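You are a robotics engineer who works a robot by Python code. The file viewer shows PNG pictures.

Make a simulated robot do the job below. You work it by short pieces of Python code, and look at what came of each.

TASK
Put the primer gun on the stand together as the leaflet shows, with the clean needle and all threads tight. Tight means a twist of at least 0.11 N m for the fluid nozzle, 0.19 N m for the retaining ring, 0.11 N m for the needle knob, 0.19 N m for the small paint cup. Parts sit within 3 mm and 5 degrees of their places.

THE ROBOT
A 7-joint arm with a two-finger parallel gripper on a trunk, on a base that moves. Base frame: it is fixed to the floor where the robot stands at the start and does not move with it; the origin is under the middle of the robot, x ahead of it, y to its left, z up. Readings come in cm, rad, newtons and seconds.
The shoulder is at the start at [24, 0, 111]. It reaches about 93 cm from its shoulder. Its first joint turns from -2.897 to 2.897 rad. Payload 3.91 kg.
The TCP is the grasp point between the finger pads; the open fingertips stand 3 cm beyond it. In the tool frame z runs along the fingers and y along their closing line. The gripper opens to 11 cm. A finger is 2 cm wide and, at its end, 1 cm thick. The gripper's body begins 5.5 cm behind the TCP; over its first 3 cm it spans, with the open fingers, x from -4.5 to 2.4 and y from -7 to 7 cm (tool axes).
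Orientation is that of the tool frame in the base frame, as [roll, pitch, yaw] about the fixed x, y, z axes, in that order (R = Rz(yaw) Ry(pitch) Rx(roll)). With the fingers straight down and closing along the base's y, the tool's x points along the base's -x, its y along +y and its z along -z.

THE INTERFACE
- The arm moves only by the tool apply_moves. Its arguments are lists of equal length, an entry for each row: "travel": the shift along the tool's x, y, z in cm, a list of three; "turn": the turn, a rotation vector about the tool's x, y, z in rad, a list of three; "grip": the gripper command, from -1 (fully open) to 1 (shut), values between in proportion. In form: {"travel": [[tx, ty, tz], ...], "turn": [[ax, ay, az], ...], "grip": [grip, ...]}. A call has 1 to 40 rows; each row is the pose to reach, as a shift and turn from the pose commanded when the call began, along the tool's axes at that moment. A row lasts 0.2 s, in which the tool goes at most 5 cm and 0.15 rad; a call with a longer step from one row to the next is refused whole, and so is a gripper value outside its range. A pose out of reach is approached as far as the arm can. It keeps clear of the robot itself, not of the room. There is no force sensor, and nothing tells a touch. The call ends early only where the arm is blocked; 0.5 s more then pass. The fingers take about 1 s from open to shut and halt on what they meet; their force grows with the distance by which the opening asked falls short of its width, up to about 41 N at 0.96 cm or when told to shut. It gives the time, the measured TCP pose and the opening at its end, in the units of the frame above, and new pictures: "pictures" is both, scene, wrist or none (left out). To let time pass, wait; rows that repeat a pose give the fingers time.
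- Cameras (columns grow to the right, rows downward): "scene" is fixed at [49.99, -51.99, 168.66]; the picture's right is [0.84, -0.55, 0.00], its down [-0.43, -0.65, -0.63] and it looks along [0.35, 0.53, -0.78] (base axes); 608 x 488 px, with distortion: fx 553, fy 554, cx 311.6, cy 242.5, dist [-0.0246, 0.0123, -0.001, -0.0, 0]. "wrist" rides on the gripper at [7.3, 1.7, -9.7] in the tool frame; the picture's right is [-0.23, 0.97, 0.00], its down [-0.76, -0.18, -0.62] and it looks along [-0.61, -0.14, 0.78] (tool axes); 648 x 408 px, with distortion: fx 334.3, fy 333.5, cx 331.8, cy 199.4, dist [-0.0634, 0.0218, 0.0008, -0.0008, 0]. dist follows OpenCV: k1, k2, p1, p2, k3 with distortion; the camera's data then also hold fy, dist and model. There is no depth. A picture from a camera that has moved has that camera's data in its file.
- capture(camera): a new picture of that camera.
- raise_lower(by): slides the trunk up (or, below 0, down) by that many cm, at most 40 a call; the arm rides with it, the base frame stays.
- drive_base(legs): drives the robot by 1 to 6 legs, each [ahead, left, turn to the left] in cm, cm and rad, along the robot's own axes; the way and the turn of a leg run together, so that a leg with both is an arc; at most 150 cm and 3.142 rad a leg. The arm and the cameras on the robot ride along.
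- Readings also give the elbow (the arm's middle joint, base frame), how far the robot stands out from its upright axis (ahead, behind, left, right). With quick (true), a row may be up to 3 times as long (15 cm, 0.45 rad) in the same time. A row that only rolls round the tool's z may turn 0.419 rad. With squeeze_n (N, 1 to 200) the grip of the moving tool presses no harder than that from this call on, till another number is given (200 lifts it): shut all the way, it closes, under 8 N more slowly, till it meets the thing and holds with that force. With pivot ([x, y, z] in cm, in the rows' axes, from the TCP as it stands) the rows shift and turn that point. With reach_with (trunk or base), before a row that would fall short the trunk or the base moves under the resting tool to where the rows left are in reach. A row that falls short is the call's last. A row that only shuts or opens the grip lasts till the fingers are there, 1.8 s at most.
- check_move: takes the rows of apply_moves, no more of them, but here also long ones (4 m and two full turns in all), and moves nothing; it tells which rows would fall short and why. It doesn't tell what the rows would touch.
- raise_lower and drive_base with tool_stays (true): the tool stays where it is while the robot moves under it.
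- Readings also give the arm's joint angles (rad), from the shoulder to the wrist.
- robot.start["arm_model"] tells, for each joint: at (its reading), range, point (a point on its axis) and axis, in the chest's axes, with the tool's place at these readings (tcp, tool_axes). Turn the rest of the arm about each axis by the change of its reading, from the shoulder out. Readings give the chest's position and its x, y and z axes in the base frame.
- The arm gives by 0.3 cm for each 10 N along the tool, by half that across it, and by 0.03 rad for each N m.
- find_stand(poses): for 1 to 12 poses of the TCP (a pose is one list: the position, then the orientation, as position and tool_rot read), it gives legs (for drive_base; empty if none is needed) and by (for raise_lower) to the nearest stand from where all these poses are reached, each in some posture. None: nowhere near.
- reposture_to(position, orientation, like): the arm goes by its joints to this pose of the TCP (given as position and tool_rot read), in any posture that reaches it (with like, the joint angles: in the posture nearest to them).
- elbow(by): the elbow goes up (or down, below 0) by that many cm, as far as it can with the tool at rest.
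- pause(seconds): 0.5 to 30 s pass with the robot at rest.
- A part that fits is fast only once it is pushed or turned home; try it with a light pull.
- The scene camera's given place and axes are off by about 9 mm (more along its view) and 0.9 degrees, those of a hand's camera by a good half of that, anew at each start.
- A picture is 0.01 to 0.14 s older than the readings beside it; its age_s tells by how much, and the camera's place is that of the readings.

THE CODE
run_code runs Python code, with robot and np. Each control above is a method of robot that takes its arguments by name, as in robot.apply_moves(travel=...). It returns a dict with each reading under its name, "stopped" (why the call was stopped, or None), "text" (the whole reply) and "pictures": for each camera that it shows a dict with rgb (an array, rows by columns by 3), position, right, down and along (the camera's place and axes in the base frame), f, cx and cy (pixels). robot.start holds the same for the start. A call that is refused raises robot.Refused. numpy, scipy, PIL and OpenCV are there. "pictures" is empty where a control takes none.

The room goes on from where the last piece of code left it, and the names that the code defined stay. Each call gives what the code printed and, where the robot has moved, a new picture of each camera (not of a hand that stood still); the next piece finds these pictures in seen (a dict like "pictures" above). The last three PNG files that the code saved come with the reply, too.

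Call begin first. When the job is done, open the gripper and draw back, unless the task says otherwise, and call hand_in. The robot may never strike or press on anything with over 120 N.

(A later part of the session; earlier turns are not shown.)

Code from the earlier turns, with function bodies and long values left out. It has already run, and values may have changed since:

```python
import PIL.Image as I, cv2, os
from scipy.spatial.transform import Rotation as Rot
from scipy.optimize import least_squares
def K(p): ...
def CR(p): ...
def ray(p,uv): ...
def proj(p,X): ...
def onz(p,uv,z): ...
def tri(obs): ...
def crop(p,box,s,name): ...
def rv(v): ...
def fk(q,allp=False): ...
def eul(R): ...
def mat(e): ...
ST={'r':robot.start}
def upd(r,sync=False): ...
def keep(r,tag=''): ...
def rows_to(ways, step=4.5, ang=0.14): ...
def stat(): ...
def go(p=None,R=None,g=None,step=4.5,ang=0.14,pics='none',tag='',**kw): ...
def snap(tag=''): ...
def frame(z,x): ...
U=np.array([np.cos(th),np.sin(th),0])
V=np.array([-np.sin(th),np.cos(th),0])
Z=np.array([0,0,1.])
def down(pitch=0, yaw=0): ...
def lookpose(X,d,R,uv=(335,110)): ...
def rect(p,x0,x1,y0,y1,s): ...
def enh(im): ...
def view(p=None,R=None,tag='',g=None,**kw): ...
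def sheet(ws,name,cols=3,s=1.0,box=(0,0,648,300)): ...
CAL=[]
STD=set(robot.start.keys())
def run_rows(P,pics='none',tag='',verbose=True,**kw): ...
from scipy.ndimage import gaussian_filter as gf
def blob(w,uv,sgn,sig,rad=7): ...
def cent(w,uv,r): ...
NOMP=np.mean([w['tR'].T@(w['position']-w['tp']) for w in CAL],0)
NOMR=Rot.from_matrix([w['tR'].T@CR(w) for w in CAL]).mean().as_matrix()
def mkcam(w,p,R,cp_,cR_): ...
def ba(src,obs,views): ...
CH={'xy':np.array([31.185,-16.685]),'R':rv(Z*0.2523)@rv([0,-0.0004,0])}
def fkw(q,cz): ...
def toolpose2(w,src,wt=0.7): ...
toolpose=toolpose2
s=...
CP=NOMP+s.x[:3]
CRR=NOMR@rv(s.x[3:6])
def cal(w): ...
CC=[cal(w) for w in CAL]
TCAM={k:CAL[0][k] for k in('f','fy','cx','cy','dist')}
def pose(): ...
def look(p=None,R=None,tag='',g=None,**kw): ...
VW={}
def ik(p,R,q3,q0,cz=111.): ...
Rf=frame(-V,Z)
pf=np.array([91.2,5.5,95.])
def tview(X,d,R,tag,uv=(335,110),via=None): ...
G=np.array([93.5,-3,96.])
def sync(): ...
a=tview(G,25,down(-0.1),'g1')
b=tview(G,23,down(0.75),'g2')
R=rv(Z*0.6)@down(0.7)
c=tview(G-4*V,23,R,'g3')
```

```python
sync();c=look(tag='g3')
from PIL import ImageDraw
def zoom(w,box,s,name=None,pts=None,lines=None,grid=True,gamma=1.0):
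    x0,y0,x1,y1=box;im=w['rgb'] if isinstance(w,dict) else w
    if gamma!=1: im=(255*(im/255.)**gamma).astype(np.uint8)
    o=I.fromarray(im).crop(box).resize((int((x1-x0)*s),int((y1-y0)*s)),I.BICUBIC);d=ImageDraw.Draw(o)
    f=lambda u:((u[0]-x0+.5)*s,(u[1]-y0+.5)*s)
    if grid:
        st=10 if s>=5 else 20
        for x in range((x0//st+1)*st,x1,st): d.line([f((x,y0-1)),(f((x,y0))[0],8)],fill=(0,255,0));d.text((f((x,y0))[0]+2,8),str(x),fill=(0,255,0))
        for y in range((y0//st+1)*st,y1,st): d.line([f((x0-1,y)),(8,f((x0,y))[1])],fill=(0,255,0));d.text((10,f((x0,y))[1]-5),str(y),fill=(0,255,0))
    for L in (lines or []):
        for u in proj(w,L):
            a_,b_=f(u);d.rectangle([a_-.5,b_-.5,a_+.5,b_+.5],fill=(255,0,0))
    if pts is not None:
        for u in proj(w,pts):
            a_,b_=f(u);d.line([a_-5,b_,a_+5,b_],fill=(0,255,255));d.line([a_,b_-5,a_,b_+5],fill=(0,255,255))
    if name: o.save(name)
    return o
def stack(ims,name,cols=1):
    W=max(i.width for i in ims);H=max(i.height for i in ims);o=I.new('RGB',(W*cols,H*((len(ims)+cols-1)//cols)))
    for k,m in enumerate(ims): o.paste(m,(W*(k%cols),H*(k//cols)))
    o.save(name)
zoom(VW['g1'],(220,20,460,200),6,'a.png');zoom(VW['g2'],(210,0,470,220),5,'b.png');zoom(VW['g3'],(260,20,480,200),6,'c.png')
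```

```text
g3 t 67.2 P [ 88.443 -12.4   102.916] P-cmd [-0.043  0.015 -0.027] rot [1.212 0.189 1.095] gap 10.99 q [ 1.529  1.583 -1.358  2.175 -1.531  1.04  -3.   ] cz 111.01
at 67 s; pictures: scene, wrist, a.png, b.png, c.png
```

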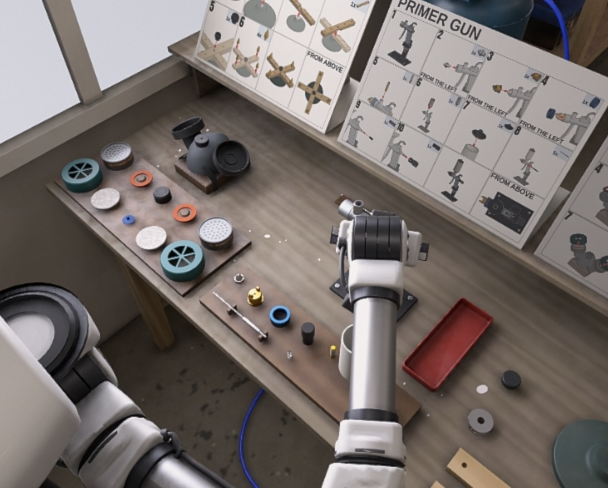

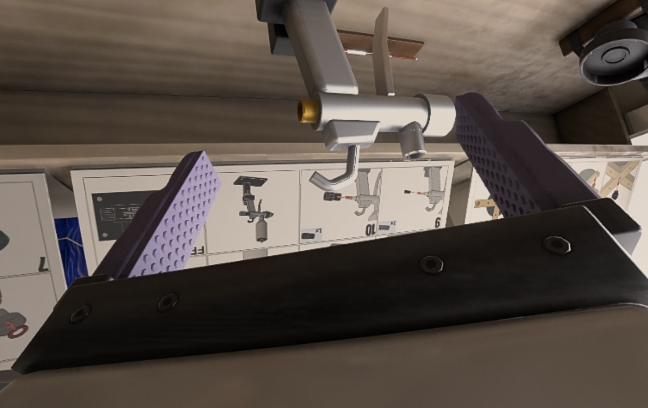

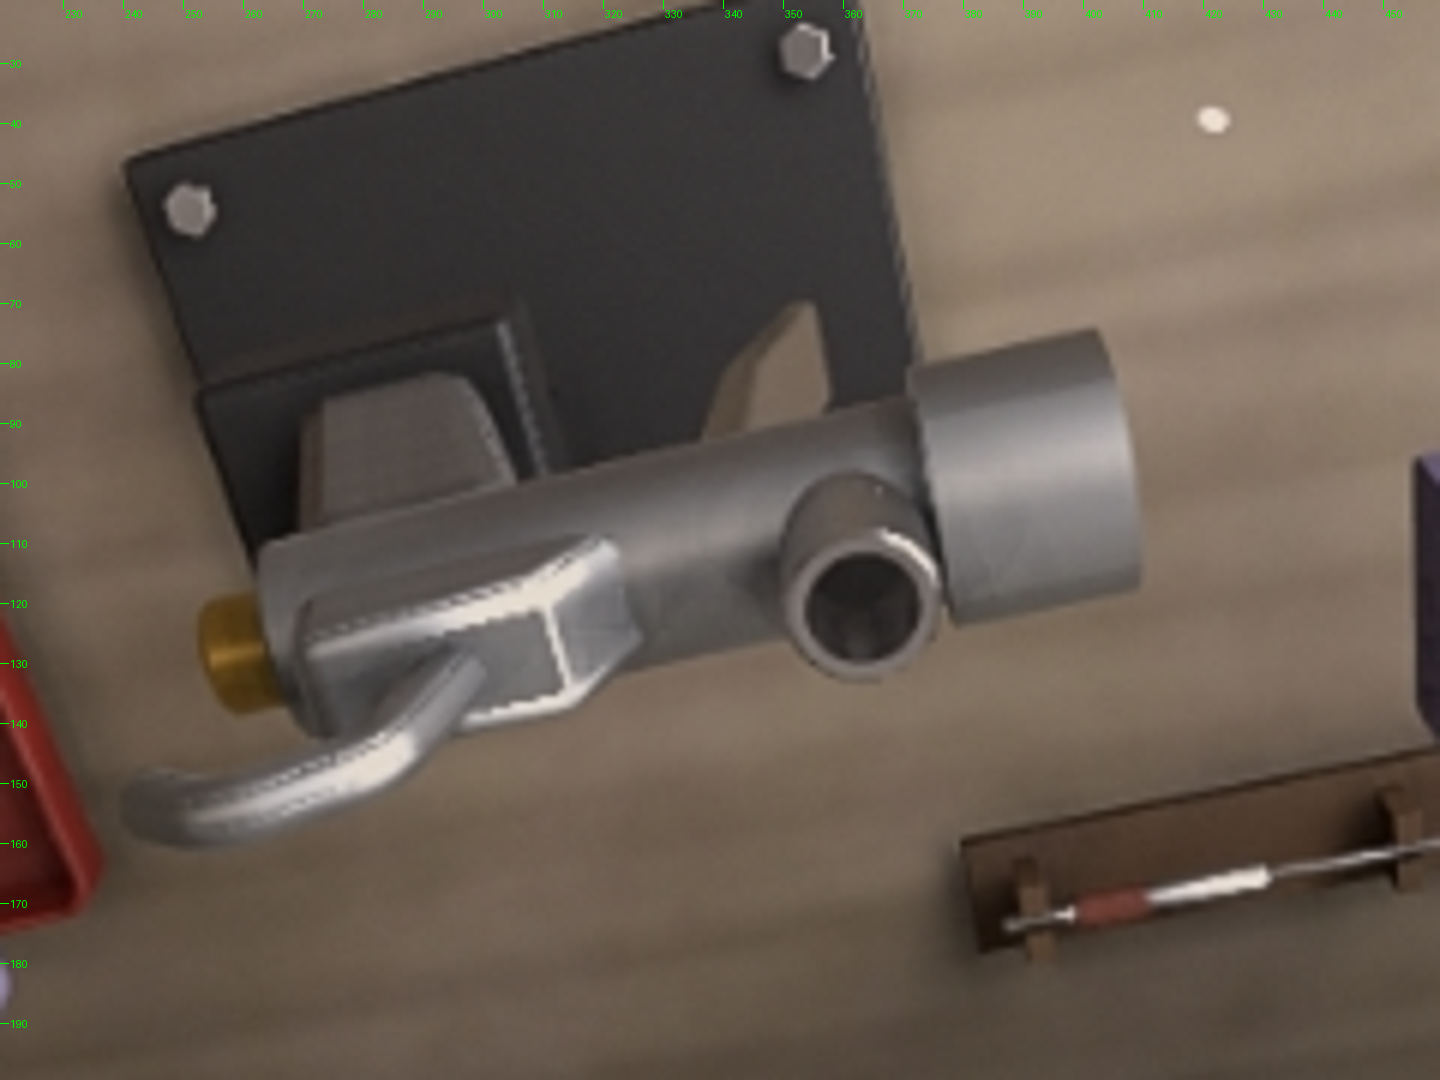

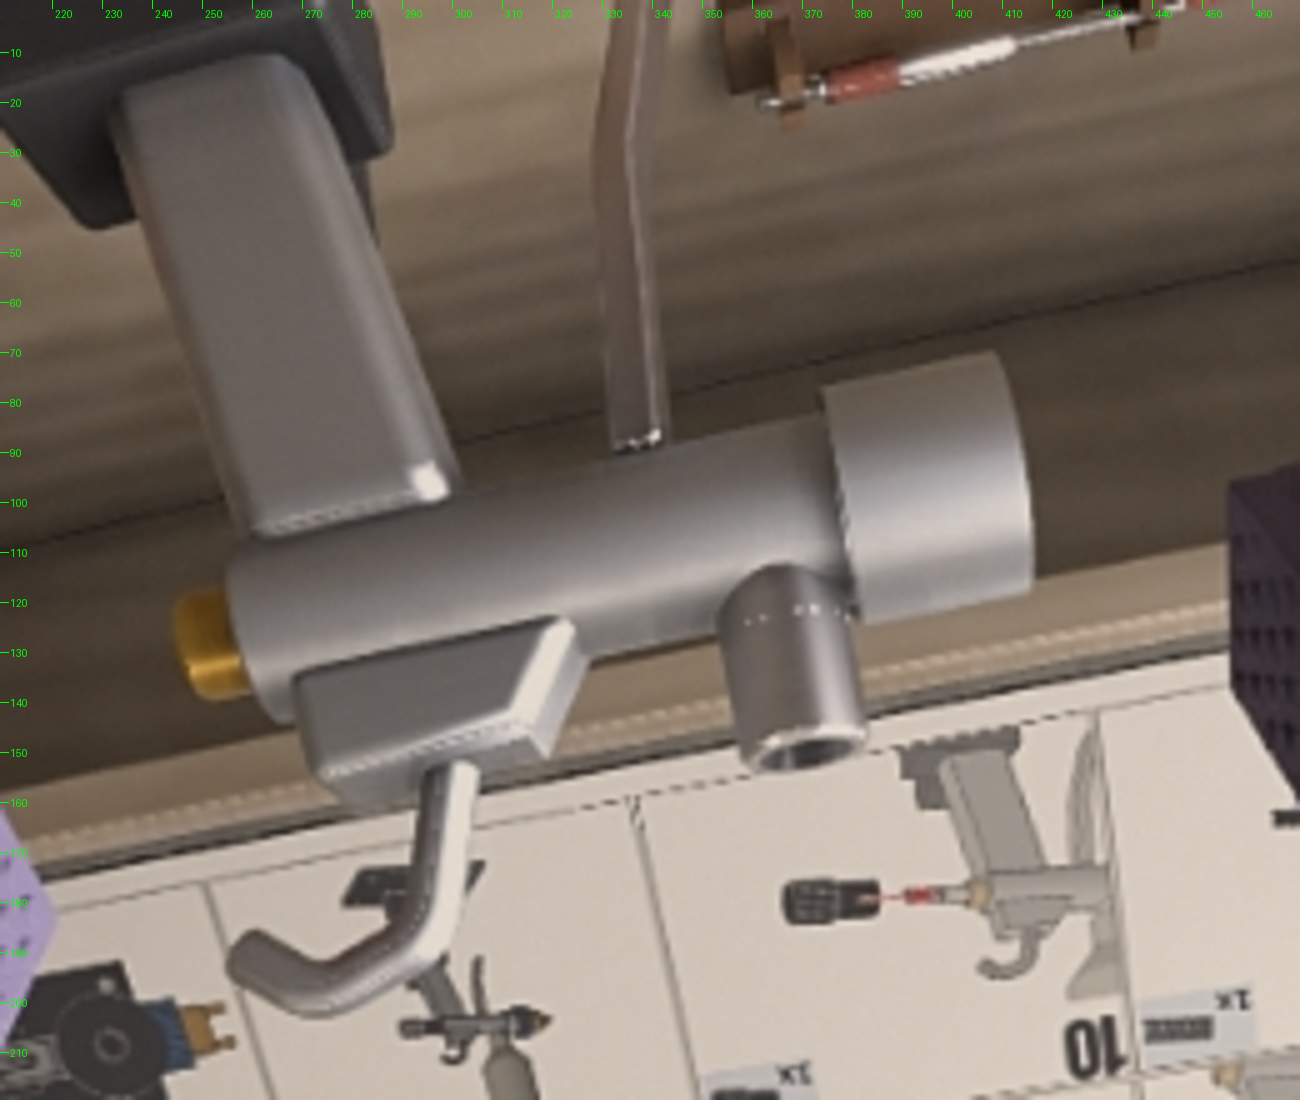

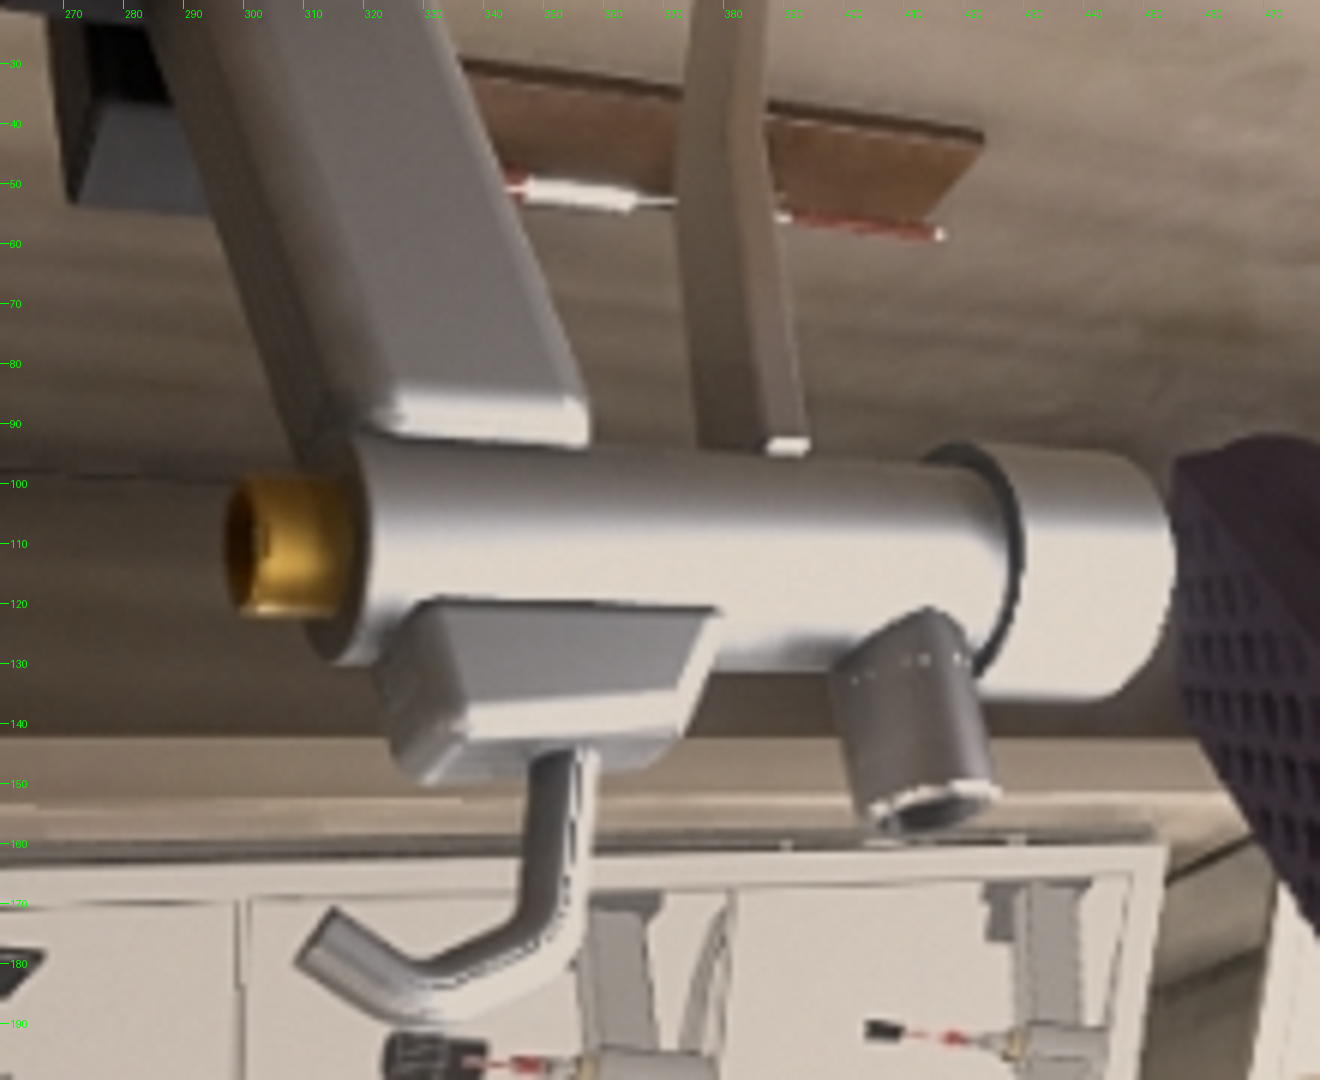

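```python
g1,g2,g3=VW['g1'],VW['g2'],VW['g3']
F,e=tri([(g1,(405,95.8)),(g2,(411.5,93.8))]);print(F,e)
B,e=tri([(g1,(256,128.5)),(g2,(248,128.5)),(g3,(299.5,110.5))]);print(B,e)
Pt,e=tri([(g1,(363,120.5)),(g2,(370.5,149.5)),(g3,(414,154.5))]);print(Pt,e)
print(np.linalg.norm(F-B),(F-B)/np.linalg.norm(F-B))
from scipy.ndimage import map_coordinates
def perp(a):
    a=a/np.linalg.norm(a);b=np.cross(a,Z if abs(a[2])<0.9 else [1,0,0]);b/=np.linalg.norm(b);return b,np.cross(a,b)
def circ(c,a,r,n=40,t0=0,t1=2*np.pi):
    b,d=perp(a);t=np.linspace(t0,t1,n,endpoint=False)[:,None];return c+r*(np.cos(t)*b+np.sin(t)*d)
def sil(cam,c,a,r,s0,s1,n=10,side=(1,-1)):
    v=cam['position']-c;v=v-a*(v@a);D=np.linalg.norm(v);v/=D;b=np.cross(a,v);k=r/D
    return [c+np.linspace(s0,s1,n)[:,None]*a+r*(k*v+sg*np.sqrt(1-k*k)*b) for sg in side]
def arc(cam,c,a,r,n=16,half='near',span=1.35):
    v=cam['position']-c;v=v-a*(v@a);v/=np.linalg.norm(v);b=np.cross(a,v)
    t=np.linspace(-span,span,n)[:,None]+(0 if half=='near' else np.pi)
    return c+r*(np.cos(t)*v+np.sin(t)*b)
def edgefit(model,x0,cams,rads=(4,2.5,1.5,1.5),prior=None,thr=3,sig=0.6,verbose=True):
    x=np.array(x0,float);ims=[np.stack([gf(c['rgb'][...,k].astype(float),sig) for k in range(3)]) for c in cams]
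    for rad in rads:
        M=[]
        for ci,c in enumerate(cams):
            cs=model(x,c);uv=[proj(c,k) for k in cs];tg=np.vstack([np.gradient(u,axis=0) for u in uv]);uv=np.vstack(uv)
            nr=np.stack([-tg[:,1],tg[:,0]],1);nr/=np.linalg.norm(nr,axis=1)[:,None]+1e-9
            ts=np.arange(-rad-0.5,rad+0.51,0.125);S=uv[:,None]+nr[:,None]*ts[None,:,None]
            pr=np.stack([map_coordinates(ims[ci][k],[S[...,1],S[...,0]],order=3,mode='nearest') for k in range(3)])
            gr=np.sqrt((((pr[:,:,8:]-pr[:,:,:-8]))**2).mean(0));tt=ts[4:-4];k=gr.argmax(1);gm=gr.max(1)
            ok=(k>0)&(k<len(tt)-1)&(gm>thr)&(uv[:,1]>1)&(uv[:,0]>1)&(uv[:,0]<646)
            M.append((uv+nr*tt[k][:,None],nr,ok*np.minimum(1,gm/12)**0.5))
        def f(x):
            o=[(((proj(c,np.vstack(model(x,c)))-m[0])*m[1]).sum(1)*m[2]) for c,m in zip(cams,M)]
            if prior is not None: o.append(prior(x))
            return np.concatenate(o)
        s_=least_squares(f,x,loss='cauchy',f_scale=0.4,x_scale=0.1);x=s_.x
    if verbose: print('fit',x,'med',np.median(np.abs(s_.fun[s_.fun!=0])),'n',(s_.fun!=0).sum(),'/',len(s_.fun))
    return x
def gun(x,c):
    O=x[:3];A=np.array([-np.sin(x[3])*np.cos(x[4]),np.cos(x[3])*np.cos(x[4]),np.sin(x[4])]);r1,l1,r2,L,r3,l3,sp,hp,r4,r5=x[5:15]
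    up=Z-A*(A@Z);up/=np.linalg.norm(up);Pp=O-A*sp+up*hp+np.cross(A,up)*x[15];t=c['tag'];o=[]
    if t in('g1','g2','g3'):
        o+=sil(c,O,A,r1,-l1+.2,-.2)+[arc(c,O,A,r1),arc(c,O-A*l1,A,r1)]+sil(c,O,A,r2,-5.5,-4.3,8)+sil(c,O,A,r3,-L-l3+.1,-L-.25,6)+[arc(c,O-A*L,A,r2,10,span=0.8),arc(c,O-A*(L+l3),A,r3,10,'near' if t!='g3' else 'far')]
        o+=sil(c,Pp,up,r4,-1.2,-.2,8)
    if t=='g1': o+=[circ(Pp,up,r5,24),arc(c,Pp,up,r4,12,'far')]
    if t in('g2','g3'): o+=[arc(c,Pp,up,r4,12,'far',1.0)]
    return o
A0=(F-B)/np.linalg.norm(F-B)
x0=[*F,np.arctan2(-A0[0],A0[1]),0,1.5,2.2,1.15,np.linalg.norm(F-B)-.8,.65,.8,(F-Pt)@A0,Pt[2]-F[2],.8,.58,0]
xg=edgefit(gun,x0,[g1,g2,g3])
stack([zoom(c,b,4,lines=gun(xg,c)) for c,b in((g1,(230,60,470,170)),(g2,(230,60,470,170)),(g3,(260,70,500,180)))],'a.png')
```

```text
[92.207  1.99  96.034] [array([ 0.5, -0.1]), array([-0.6,  0.1])]
[95.034 -8.866 96.008] [array([-0.1,  0.3]), array([-0.2,  0.2]), array([ 0.4, -0.4])]
[93.064 -1.123 99.149] [array([0.2, 0.1]), array([-0.5, -0.4]), array([0.3, 0.3])]
11.217932727793151 [-0.252  0.968  0.002]
code22:14: RuntimeWarning: invalid value encountered in sqrt
  return [c+np.linspace(s0,s1,n)[:,None]*a+r*(k*v+sg*np.sqrt(1-k*k)*b) for sg in side]
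fit [92.242  2.006 96.016  0.256  0.001  1.538  2.23   1.253 10.196  0.726  0.989  3.231  3.164  0.816  0.61   0.027] med 0.2455314675897465 n 391 / 408
at 67 s; pictures: a.png
```

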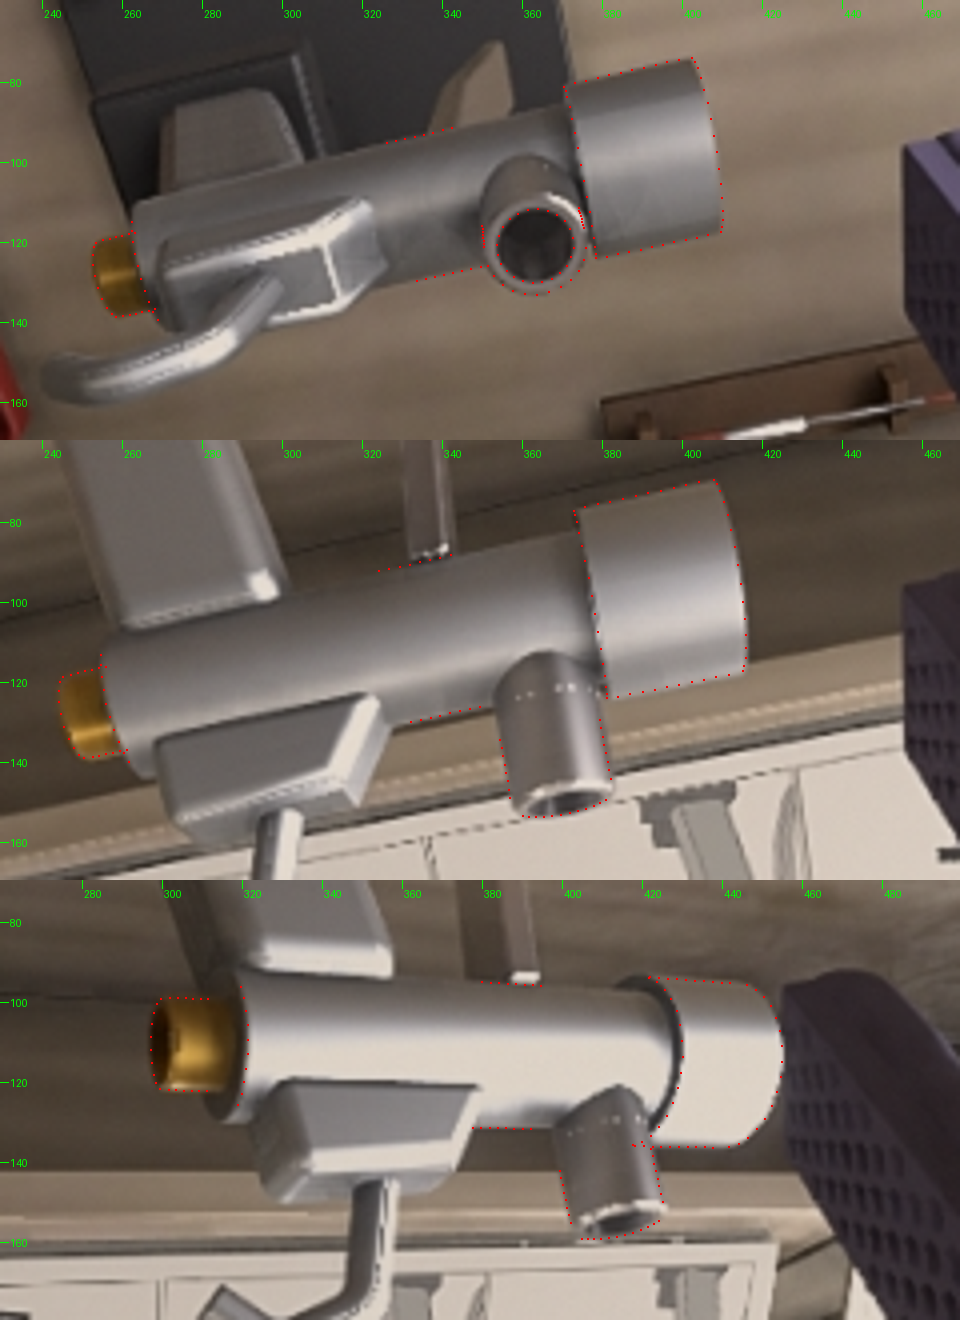

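```python
GO=xg[:3].copy();th_g=xg[3];GA=np.array([-np.sin(th_g),np.cos(th_g),0]);GU=np.array([np.cos(th_g),np.sin(th_g),0])
go([82,-10,112],down(0.3));go([76,2,112],down(0))
q,c_,el=ik(np.array([74,8,110.]),down(0),1.5,np.array([-1.3,1.8,1.5,2.,1.5,1.4,2.]));print(q,c_,el)
r=robot.reposture_to(position=[74,8,110.],orientation=eul(down(0)),like=q.tolist());upd(r,True);print(r['text']);sync()
```

```text
t 68.6 p [ 81.78 -10.12 111.89] err [-0.22 -0.12 -0.11] rerr [-0.002 -0.004  0.004] gap 10.99 q [ 1.365  1.927 -1.145  2.138 -1.272  1.517 -2.262]
t 69.8 p [ 75.98   2.   112.05] err [-0.02  0.    0.05] rerr [ 0.004 -0.003 -0.001] gap 10.99 q [ 0.941  1.957 -1.194  2.021 -1.061  1.716 -1.95 ]
[-1.557  2.416  1.5    2.016  0.761  1.288  2.772] 2.5652553579339267e-28 [ 38.669   9.678 138.096]
Traceback (most recent call last):
  File "code23", line 5, in <module>
    r=robot.reposture_to(position=[74,8,110.],orientation=eul(down(0)),like=q.tolist());upd(r,True);print(r['text']);sync()
Refused: it found no way there; nothing moved
at 70 s; pictures: scene, wrist
```

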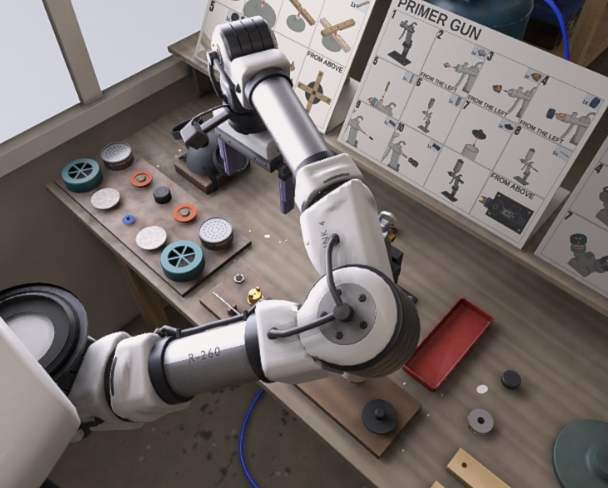

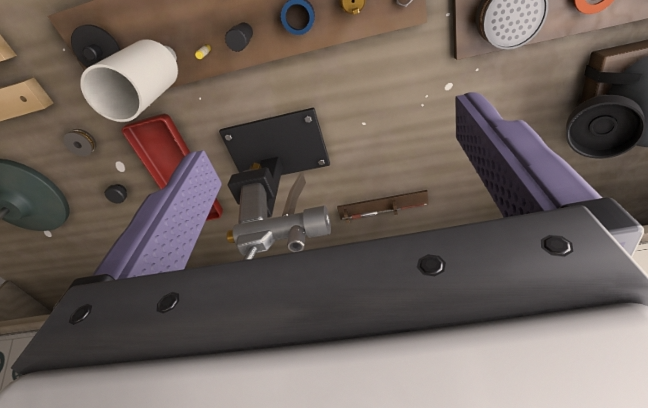

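```python
def bench(u,v,z): return U*u+V*v+Z*z
def uvz(p): return np.array([p@U,p@V,p[2]])
ps=bench(92,5,120);Rs=down(1.0)
q=ST['q'].copy();q,_,_=ik(ps,Rs,-1.2,q);SW=[]
for q3 in np.arange(-1.2,1.61,0.35):
    q,c_,el=ik(ps,Rs,q3,q);print(q,c_<1e-6,uvz(el));SW.append(q)
```

```text
[ 0.227  1.745 -1.2    1.718 -2.355  1.743 -1.858] True [ 71.082 -28.718 118.5  ]
[ 0.021  1.402 -0.85   1.718 -2.804  1.958 -2.209] True [ 71.946 -22.096 107.275]
[-0.239  1.2   -0.5    1.718 -3.223  1.999 -2.556] True [ 69.324 -14.152 100.871]
[-0.52   1.113 -0.15   1.718 -3.569  1.93  -2.841] True [65.138 -6.727 98.232]
[-0.806  1.119  0.2    1.718 -3.858  1.79  -3.066] True [60.012 -0.004 98.42 ]
[-1.085  1.221  0.55   1.718 -4.119  1.583 -3.25 ] True [ 53.93    5.988 101.508]
[-1.34   1.442  0.9    1.718 -4.388  1.285 -3.398] True [ 46.961  10.422 108.556]
[-1.534  1.803  1.25   1.718 -4.713  0.881 -3.472] True [ 40.654  10.658 120.386]
[-1.603  2.231  1.6    1.718 -5.236  0.462 -3.293] True [ 38.625   4.634 132.995]
at 70 s; pictures: none, as the robot has not moved
```

```python
def armpts(q,cz=None):
    cz=ST['r']['chest position'][2] if cz is None else cz
    p,R,pts=fk(q,True);o=np.array([*CH['xy'],cz]);return [uvz(o+CH['R']@k) for k in (pts[3],pts[5],p)]
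WP=[ST['q'].copy(),np.array([0.4,1.8,-1.2,1.8,-0.8,0.7,-1.0]),np.array([-0.1,1.45,-0.6,1.8,-0.3,0.3,-0.3]),np.array([-0.6,1.3,0.1,1.8,0.2,0.3,0.3]),np.array([-1.1,1.45,0.7,1.8,0.6,0.6,1.0]),np.array([-1.45,1.8,1.25,1.9,1.1,1.45,2.0])]
for a,b in zip(WP[:-1],WP[1:]):
    for t in (0.5,1): print(*armpts(a+(b-a)*t))
```

```text
[ 64.61  -42.496 123.096] [ 75.435  -9.337 132.695] [ 73.956   2.623 116.112]
[ 69.306 -34.508 120.391] [ 75.372  -0.774 131.97 ] [ 71.122  18.093 125.172]
[ 71.85  -26.62  115.107] [ 70.187   2.05  137.109] [ 60.104  19.182 142.115]
[ 71.73  -18.412 109.517] [ 68.578   1.629 139.472] [ 59.104  12.246 154.229]
[ 69.523 -10.836 107.312] [ 68.457  -1.774 142.321] [ 60.44    0.279 161.076]
[ 65.634  -4.162 104.714] [ 71.752  -4.308 140.371] [ 69.147  -9.676 159.983]
[ 60.788   2.114 107.144] [ 72.437  -5.773 140.475] [ 73.377 -19.038 156.077]
[ 54.418   7.13  109.299] [ 74.356  -4.608 137.112] [ 81.457 -21.969 145.383]
[ 49.273   9.458 114.886] [ 75.214  -6.411 134.484] [ 83.867 -23.33  126.796]
[ 43.547  10.177 120.22 ] [ 75.431  -4.393 129.166] [ 79.86  -10.303 110.042]
at 70 s; pictures: none, as the robot has not moved
```

```python
WP=[ST['q'].copy(),np.array([0.5,1.8,-1.2,1.9,-0.7,0.6,-1.4]),np.array([0.4,1.7,-1.1,1.9,-0.3,-0.4,-1.0]),np.array([-0.1,1.45,-0.6,1.9,0,-0.9,-0.3]),np.array([-0.6,1.3,0.1,1.9,0,-1.0,0.3]),np.array([-1.1,1.45,0.7,1.9,0.2,-0.7,1.0]),np.array([-1.45,1.8,1.25,1.9,0.8,0.3,1.6]),np.array([-1.45,1.8,1.25,1.9,1.1,1.45,2.0])]
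for a,b in zip(WP[:-1],WP[1:]):
    for t in (0.5,1): print(*armpts(a+(b-a)*t))
def goq(q):
    p,R=fkw(q,ST['r']['chest position'][2]);r=robot.reposture_to(position=p.tolist(),orientation=eul(R),like=list(map(float,q)));upd(r,True);sync();print(r['stopped'],r['time_s'],ST['q'],'elbow',uvz(np.array(r['elbow'])),'tcp',uvz(ST['p']));return r
for q in WP[1:3]: goq(q)
```

```text
[ 63.648 -43.902 123.096] [ 74.615 -10.597 132.001] [ 72.653   1.968 115.921]
[ 68.087 -37.779 120.391] [ 74.208  -3.717 130.931] [ 69.994  15.638 125.652]
[ 69.067 -36.393 118.802] [ 73.408  -2.788 131.476] [ 72.592  17.035 136.639]
[ 69.919 -34.923 117.192] [ 72.685  -2.014 131.962] [ 79.002  13.826 143.339]
[ 71.994 -26.756 113.446] [ 67.659   0.661 136.648] [ 75.858  12.926 150.882]
[ 71.73  -18.412 109.517] [ 65.038   0.906 139.365] [ 76.715  11.856 152.17 ]
[ 69.523 -10.836 107.312] [ 65.118  -3.162 142.391] [ 77.646   5.791 155.925]
[ 65.634  -4.162 104.714] [ 68.741  -6.286 140.695] [ 83.31    1.726 152.688]
[ 60.788   2.114 107.144] [ 69.863  -8.314 140.576] [ 82.727  -2.01  155.241]
[ 54.418   7.13  109.299] [ 72.35   -7.618 137.044] [ 85.599  -4.178 152.305]
[ 49.273   9.458 114.886] [ 74.407  -8.002 134.18 ] [ 88.205 -16.201 146.933]
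[ 43.547  10.177 120.22 ] [ 75.431  -4.394 129.165] [ 91.709 -16.808 128.084]
[ 43.547  10.177 120.22 ] [ 75.431  -4.394 129.165] [ 87.096 -16.388 117.32 ]
[ 43.547  10.177 120.22 ] [ 75.431  -4.393 129.166] [ 79.86  -10.303 110.042]
None 72.0 [ 0.552  1.944 -1.292  1.902 -0.389  0.518 -1.635] elbow [ 66.182 -38.491 124.77 ] tcp [ 69.89   15.561 125.67 ]
None 73.9 [ 0.468  1.847 -1.203  1.901 -0.517 -0.461 -0.635] elbow [ 68.05  -36.619 121.81 ] tcp [ 78.949  13.725 143.31 ]
at 74 s; pictures: scene, wrist
```

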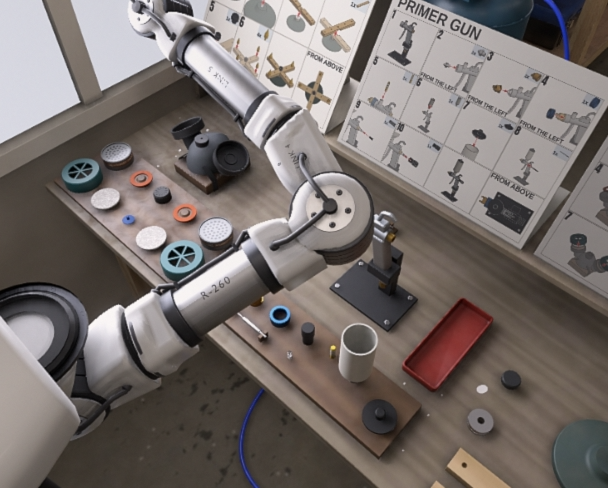

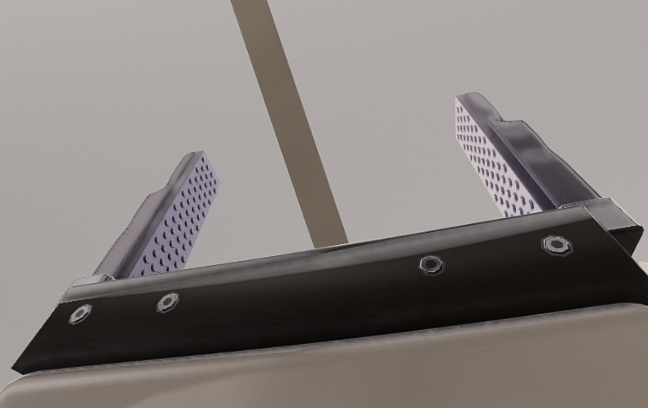

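```python
for q in WP[3:]: goq(q)
```

```text
None 75.9 [ 0.398  2.019 -1.08   1.899 -0.049 -0.92   0.661] elbow [ 66.464 -33.606 127.86 ] tcp [ 76.621  11.714 152.22 ]
Traceback (most recent call last):
  File "code27", line 2, in <module>
    for q in WP[3:]: goq(q)
                     ~~~^^^
  File "code26", line 6, in goq
    p,R=fkw(q,ST['r']['chest position'][2]);r=robot.reposture_to(position=p.tolist(),orientation=eul(R),like=list(map(float,q)));upd(r,True);sync();print(r['stopped'],r['time_s'],ST['q'],'elbow',uvz(np.array(r['elbow'])),'tcp',uvz(ST['p']));return r
                                              ~~~~~~~~~~~~~~~~~~^^^^^^^^^^^^^^^^^^^^^^^^^^^^^^^^^^^^^^^^^^^^^^^^^^^^^^^^^^^^^^^^
Refused: it found no way there; nothing moved
at 76 s; pictures: scene, wrist
```

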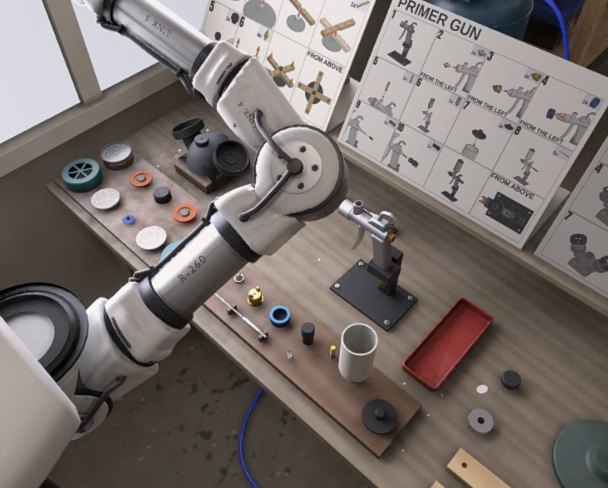

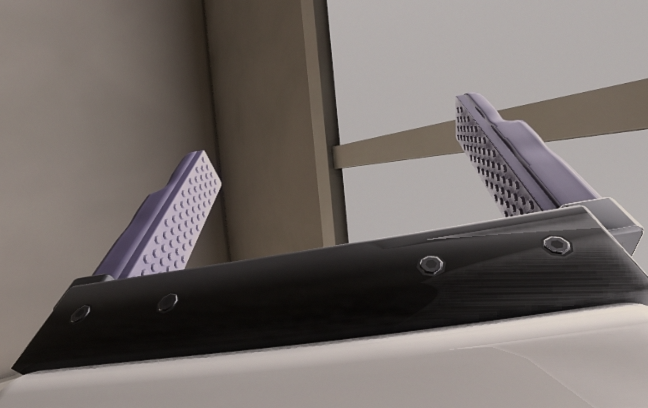

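```python
r=robot.elbow(by=-22);upd(r,True);sync();print(r['text'])
p,R=pose();q=ST['q'].copy()
for q3 in np.arange(q[2],1.4,0.3):
    q,c_,el=ik(p,R,q3,q);print(q,c_<1e-6,uvz(el))
```

```text
time_s: 77.8
position: [71.29, 30.54, 152.24]
tool_rot: [-0.838, 0.359, -0.257]
finger_gap: 10.99
joint angles: [-0.288, 1.347, -0.415, 1.899, 0.019, -0.901, -0.572]
elbow: [71.17, 5.33, 105.98]
trunk travel left (down, up): [-62.4, 5.8]
robot x, y, heading: [17.75, -20.5, 0.249]
stands out: [67.7, 34.0, 42.5, 34.0]
chest position: [31.09, -16.74, 111.0]
chest axes: [[0.9684, 0.2495, 0.0002], [-0.2495, 0.9684, 0.0003], [-0.0002, -0.0003, 1.0]]
[-0.287  1.347 -0.415  1.9    0.019 -0.901 -0.572] True [ 69.97  -12.475 106.156]
[-0.592  1.266 -0.115  1.9    0.04  -0.91  -0.96 ] True [ 65.182  -3.909 103.557]
[-0.896  1.276  0.185  1.9    0.055 -0.924 -1.326] True [ 58.7     3.293 103.883]
[-1.2    1.38   0.485  1.9    0.063 -0.943 -1.716] True [ 50.583   8.929 107.25 ]
[-1.507  1.607  0.785  1.9    0.059 -0.967 -2.182] True [ 40.824  11.681 114.818]
[-1.819  2.024  1.085  1.9    0.036 -0.992 -2.804] True [ 31.276   7.468 128.26 ]
[-2.188  2.766  1.385  1.9   -0.02  -0.999 -3.738] True [ 31.555 -11.7   144.739]
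at 78 s; pictures: scene, wrist
```

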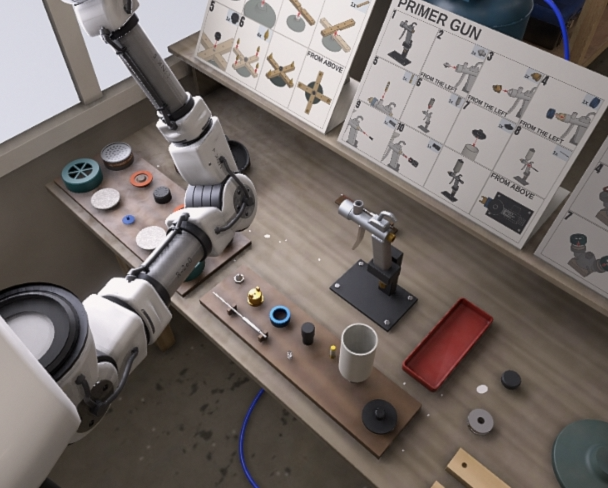

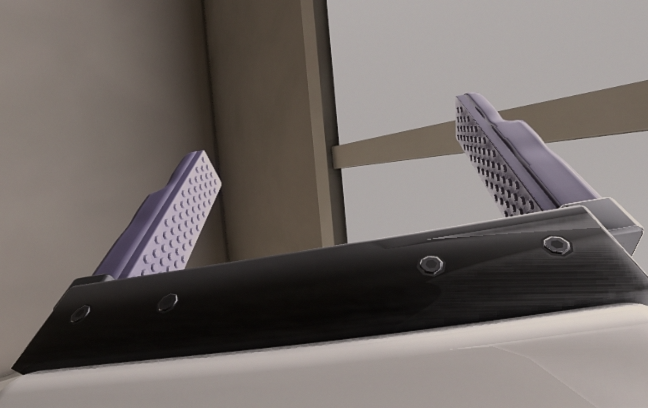

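```python
for q in ([-1.2,1.5,0.7,1.9,0.1,-0.8,-0.5],[-1.45,1.8,1.25,1.9,0.8,0.3,0.5]):
    try:
        goq(np.array(q));break
    except robot.Refused as e: print(e)
```

```text
it found no way there; nothing moved
None 82.0 [-1.445  1.789  1.243  1.899  0.829  0.309  0.476] elbow [ 43.752   9.945 120.15 ] tcp [ 91.804 -16.815 128.15 ]
at 82 s; pictures: scene, wrist
```

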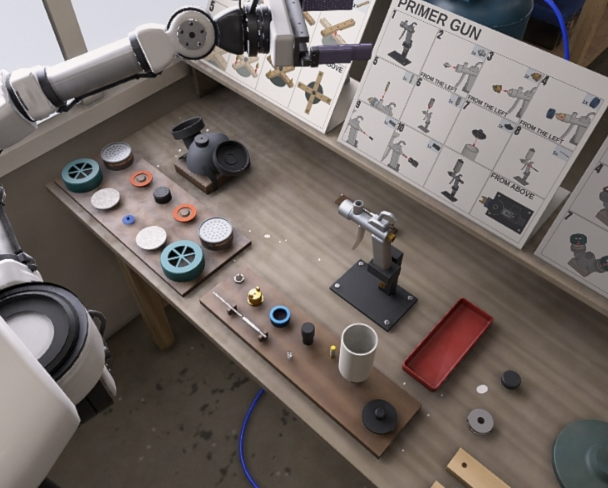

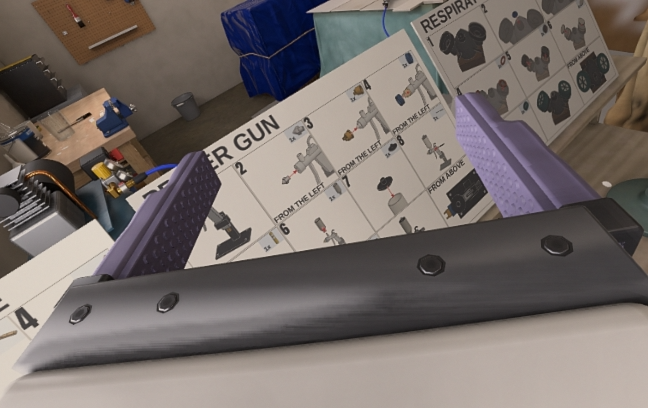

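```python
Rd=down(0.1)@rv([0,0,-1.57])
go(bench(88,-8,116),down(0.5)@rv([0,0,-1.0]));sync()
m1=tview(bench(94,10,82),42,down(0.1)@rv([0,0,-0.5]),'m1');sync();print(uvz(np.array(ST['r']['elbow'])))
m2=tview(bench(94,10,82),36,down(0.7)@rv([0,0,-0.5]),'m2');sync()
stack([zoom(m1,(150,0,550,230),3),zoom(m2,(150,0,550,230),3)],'a.png')
```

```text
t 85.3 p [ 87.09  14.22 116.05] err [-0.111 -0.062  0.05 ] rerr [-0.002 -0.002  0.   ] gap 10.99 q [-1.33   1.908  1.22   1.782  1.421  1.396  1.585]
m1 t 87.2 P [ 77.883  27.351 109.279] P-cmd [ 0.011 -0.064  0.02 ] rot [ 0.461 -1.466 -2.466] gap 10.99 q [-1.4    1.822  1.34   1.513  1.344  1.709  2.47 ] cz 110.61
[ 45.547   9.657 120.4  ]
m2 t 89.2 P [69.886 26.023 95.185] P-cmd [-0.03  -0.022  0.061] rot [-2.882  1.791  3.759] gap 10.99 q [-1.967  1.367  1.452  2.154  1.798  1.094  2.464] cz 110.61
at 89 s; pictures: scene, wrist, a.png
```

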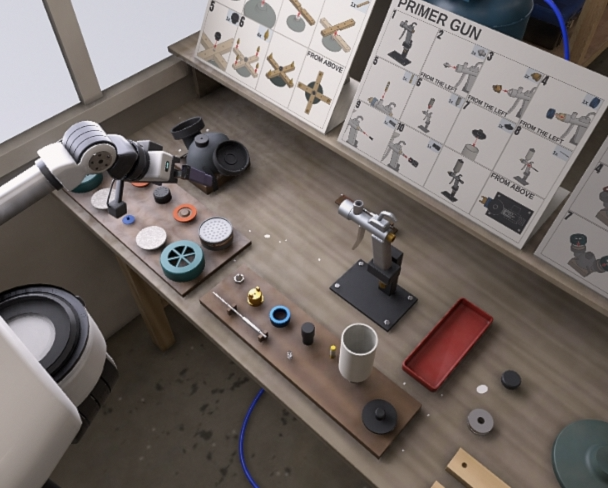

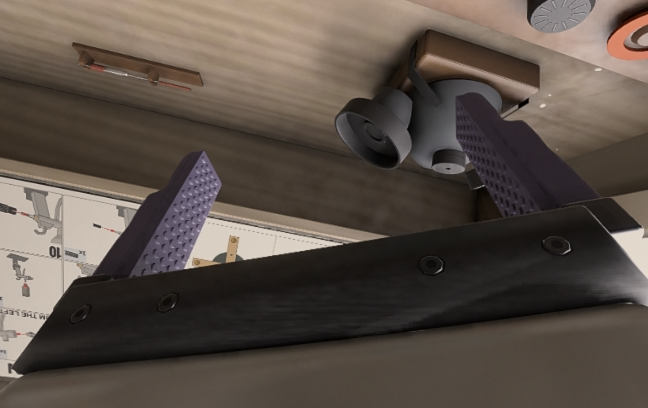

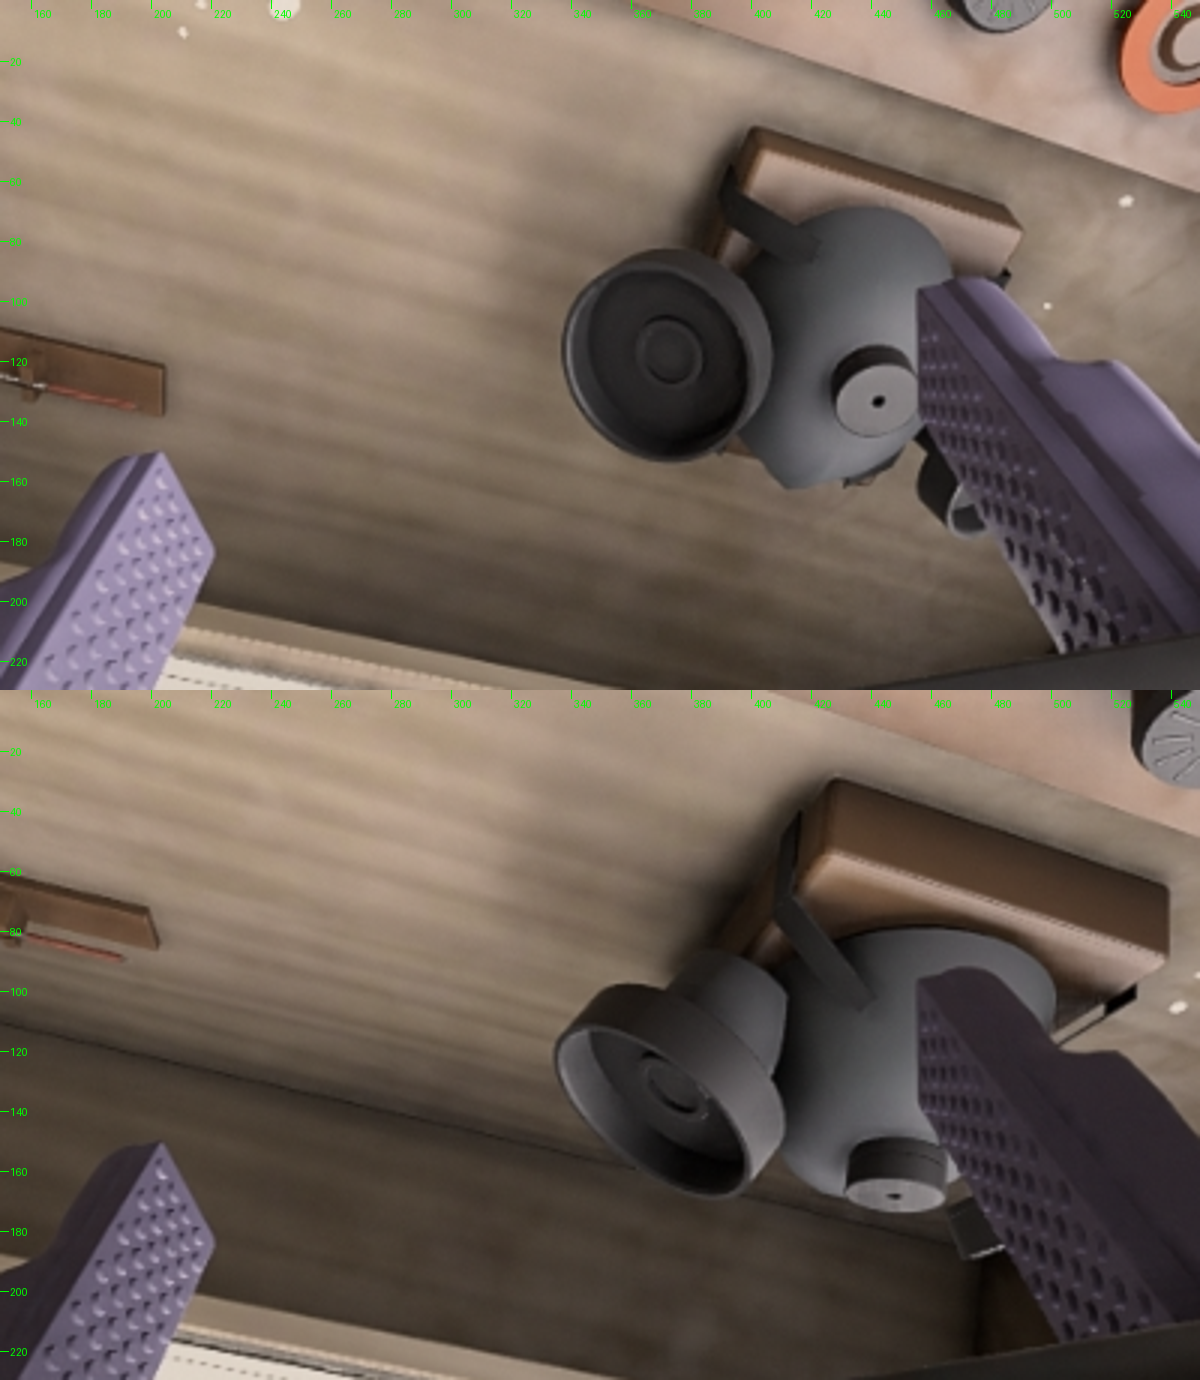

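```python
for n,a,b in [('valve',(442,133),(447.5,138)),('cupctr',(372,116),(375,101)),('rim top',(385,149),(392,136)),('rim left',(338,113),(336,92))]:
    X,e=tri([(m1,a),(m2,b)]);print(n,uvz(X),e)
print('gun front',uvz(GO))
```

```text
valve [93.186 23.221 82.249] [array([-4.8, -0.5]), array([5.1, 2. ])]
cupctr [95.029 14.833 79.109] [array([-3.3, -0.7]), array([3.8, 1.3])]
rim top [98.181 18.066 81.203] [array([-0.8, -0.1]), array([0.9, 0.3])]
rim left [96.105 10.447 78.645] [array([-3.2, -0.9]), array([3.7, 1.3])]
gun front [ 89.808 -21.147  96.016]
at 89 s; pictures: none, as the robot has not moved
```

```python
for n,a,b in [('valve',(442.5,133),(448,168.3)),('cupctr',(372.5,116),(375,131)),('rim top',(390,146),(395,166)),('rim left',(338,113),(336,122))]:
    X,e=tri([(m1,a),(m2,b)]);print(n,uvz(X),e)
```

```text
valve [90.816 21.677 86.601] [array([0., 0.]), array([-0., -0.])]
cupctr [92.491 14.174 83.864] [array([0.3, 0. ]), array([-0.3, -0.1])]
rim top [94.281 17.12  86.335] [array([2.6, 0.3]), array([-2.7, -0.8])]
rim left [93.47  10.238 83.482] [array([0.2, 0. ]), array([-0.2, -0.1])]
at 89 s; pictures: none, as the robot has not moved
```

```python
def uline(u,z): return np.array([bench(u,v,z) for v in np.arange(-60,20,1.0)])
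def planeint(c,uv):
    o,d=ray(c,uv);return uvz(o),uvz(d)
for c,uv in [(g2,(300,161)),(g2,(300,165.5)),(g3,(280,142)),(g3,(280,160)),(VW['m1'],(240,204)),(VW['m2'],(240,214))]:
    o,d=planeint(c,uv);print(c['tag'],uv,[ (u,round(o[2]+d[2]/d[0]*(u-o[0]),1)) for u in (98,100,102,104,106)])
stack([zoom(g1,(150,150,550,260),3),zoom(g2,(150,110,550,220),3),zoom(g3,(150,110,550,220),3),zoom(m1,(50,140,450,250),3)],'a.png')
```

```text
g2 (300, 161) [(98, np.float64(96.5)), (100, np.float64(95.9)), (102, np.float64(95.3)), (104, np.float64(94.7)), (106, np.float64(94.1))]
g2 (300, 165.5) [(98, np.float64(97.0)), (100, np.float64(96.4)), (102, np.float64(95.8)), (104, np.float64(95.2)), (106, np.float64(94.7))]
g3 (280, 142) [(98, np.float64(94.7)), (100, np.float64(93.8)), (102, np.float64(92.9)), (104, np.float64(92.1)), (106, np.float64(91.2))]
g3 (280, 160) [(98, np.float64(96.3)), (100, np.float64(95.6)), (102, np.float64(94.9)), (104, np.float64(94.1)), (106, np.float64(93.4))]
m1 (240, 204) [(98, np.float64(96.8)), (100, np.float64(94.9)), (102, np.float64(93.1)), (104, np.float64(91.2)), (106, np.float64(89.4))]
m2 (240, 214) [(98, np.float64(94.1)), (100, np.float64(93.9)), (102, np.float64(93.6)), (104, np.float64(93.4)), (106, np.float64(93.1))]
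at 89 s; pictures: a.png
```

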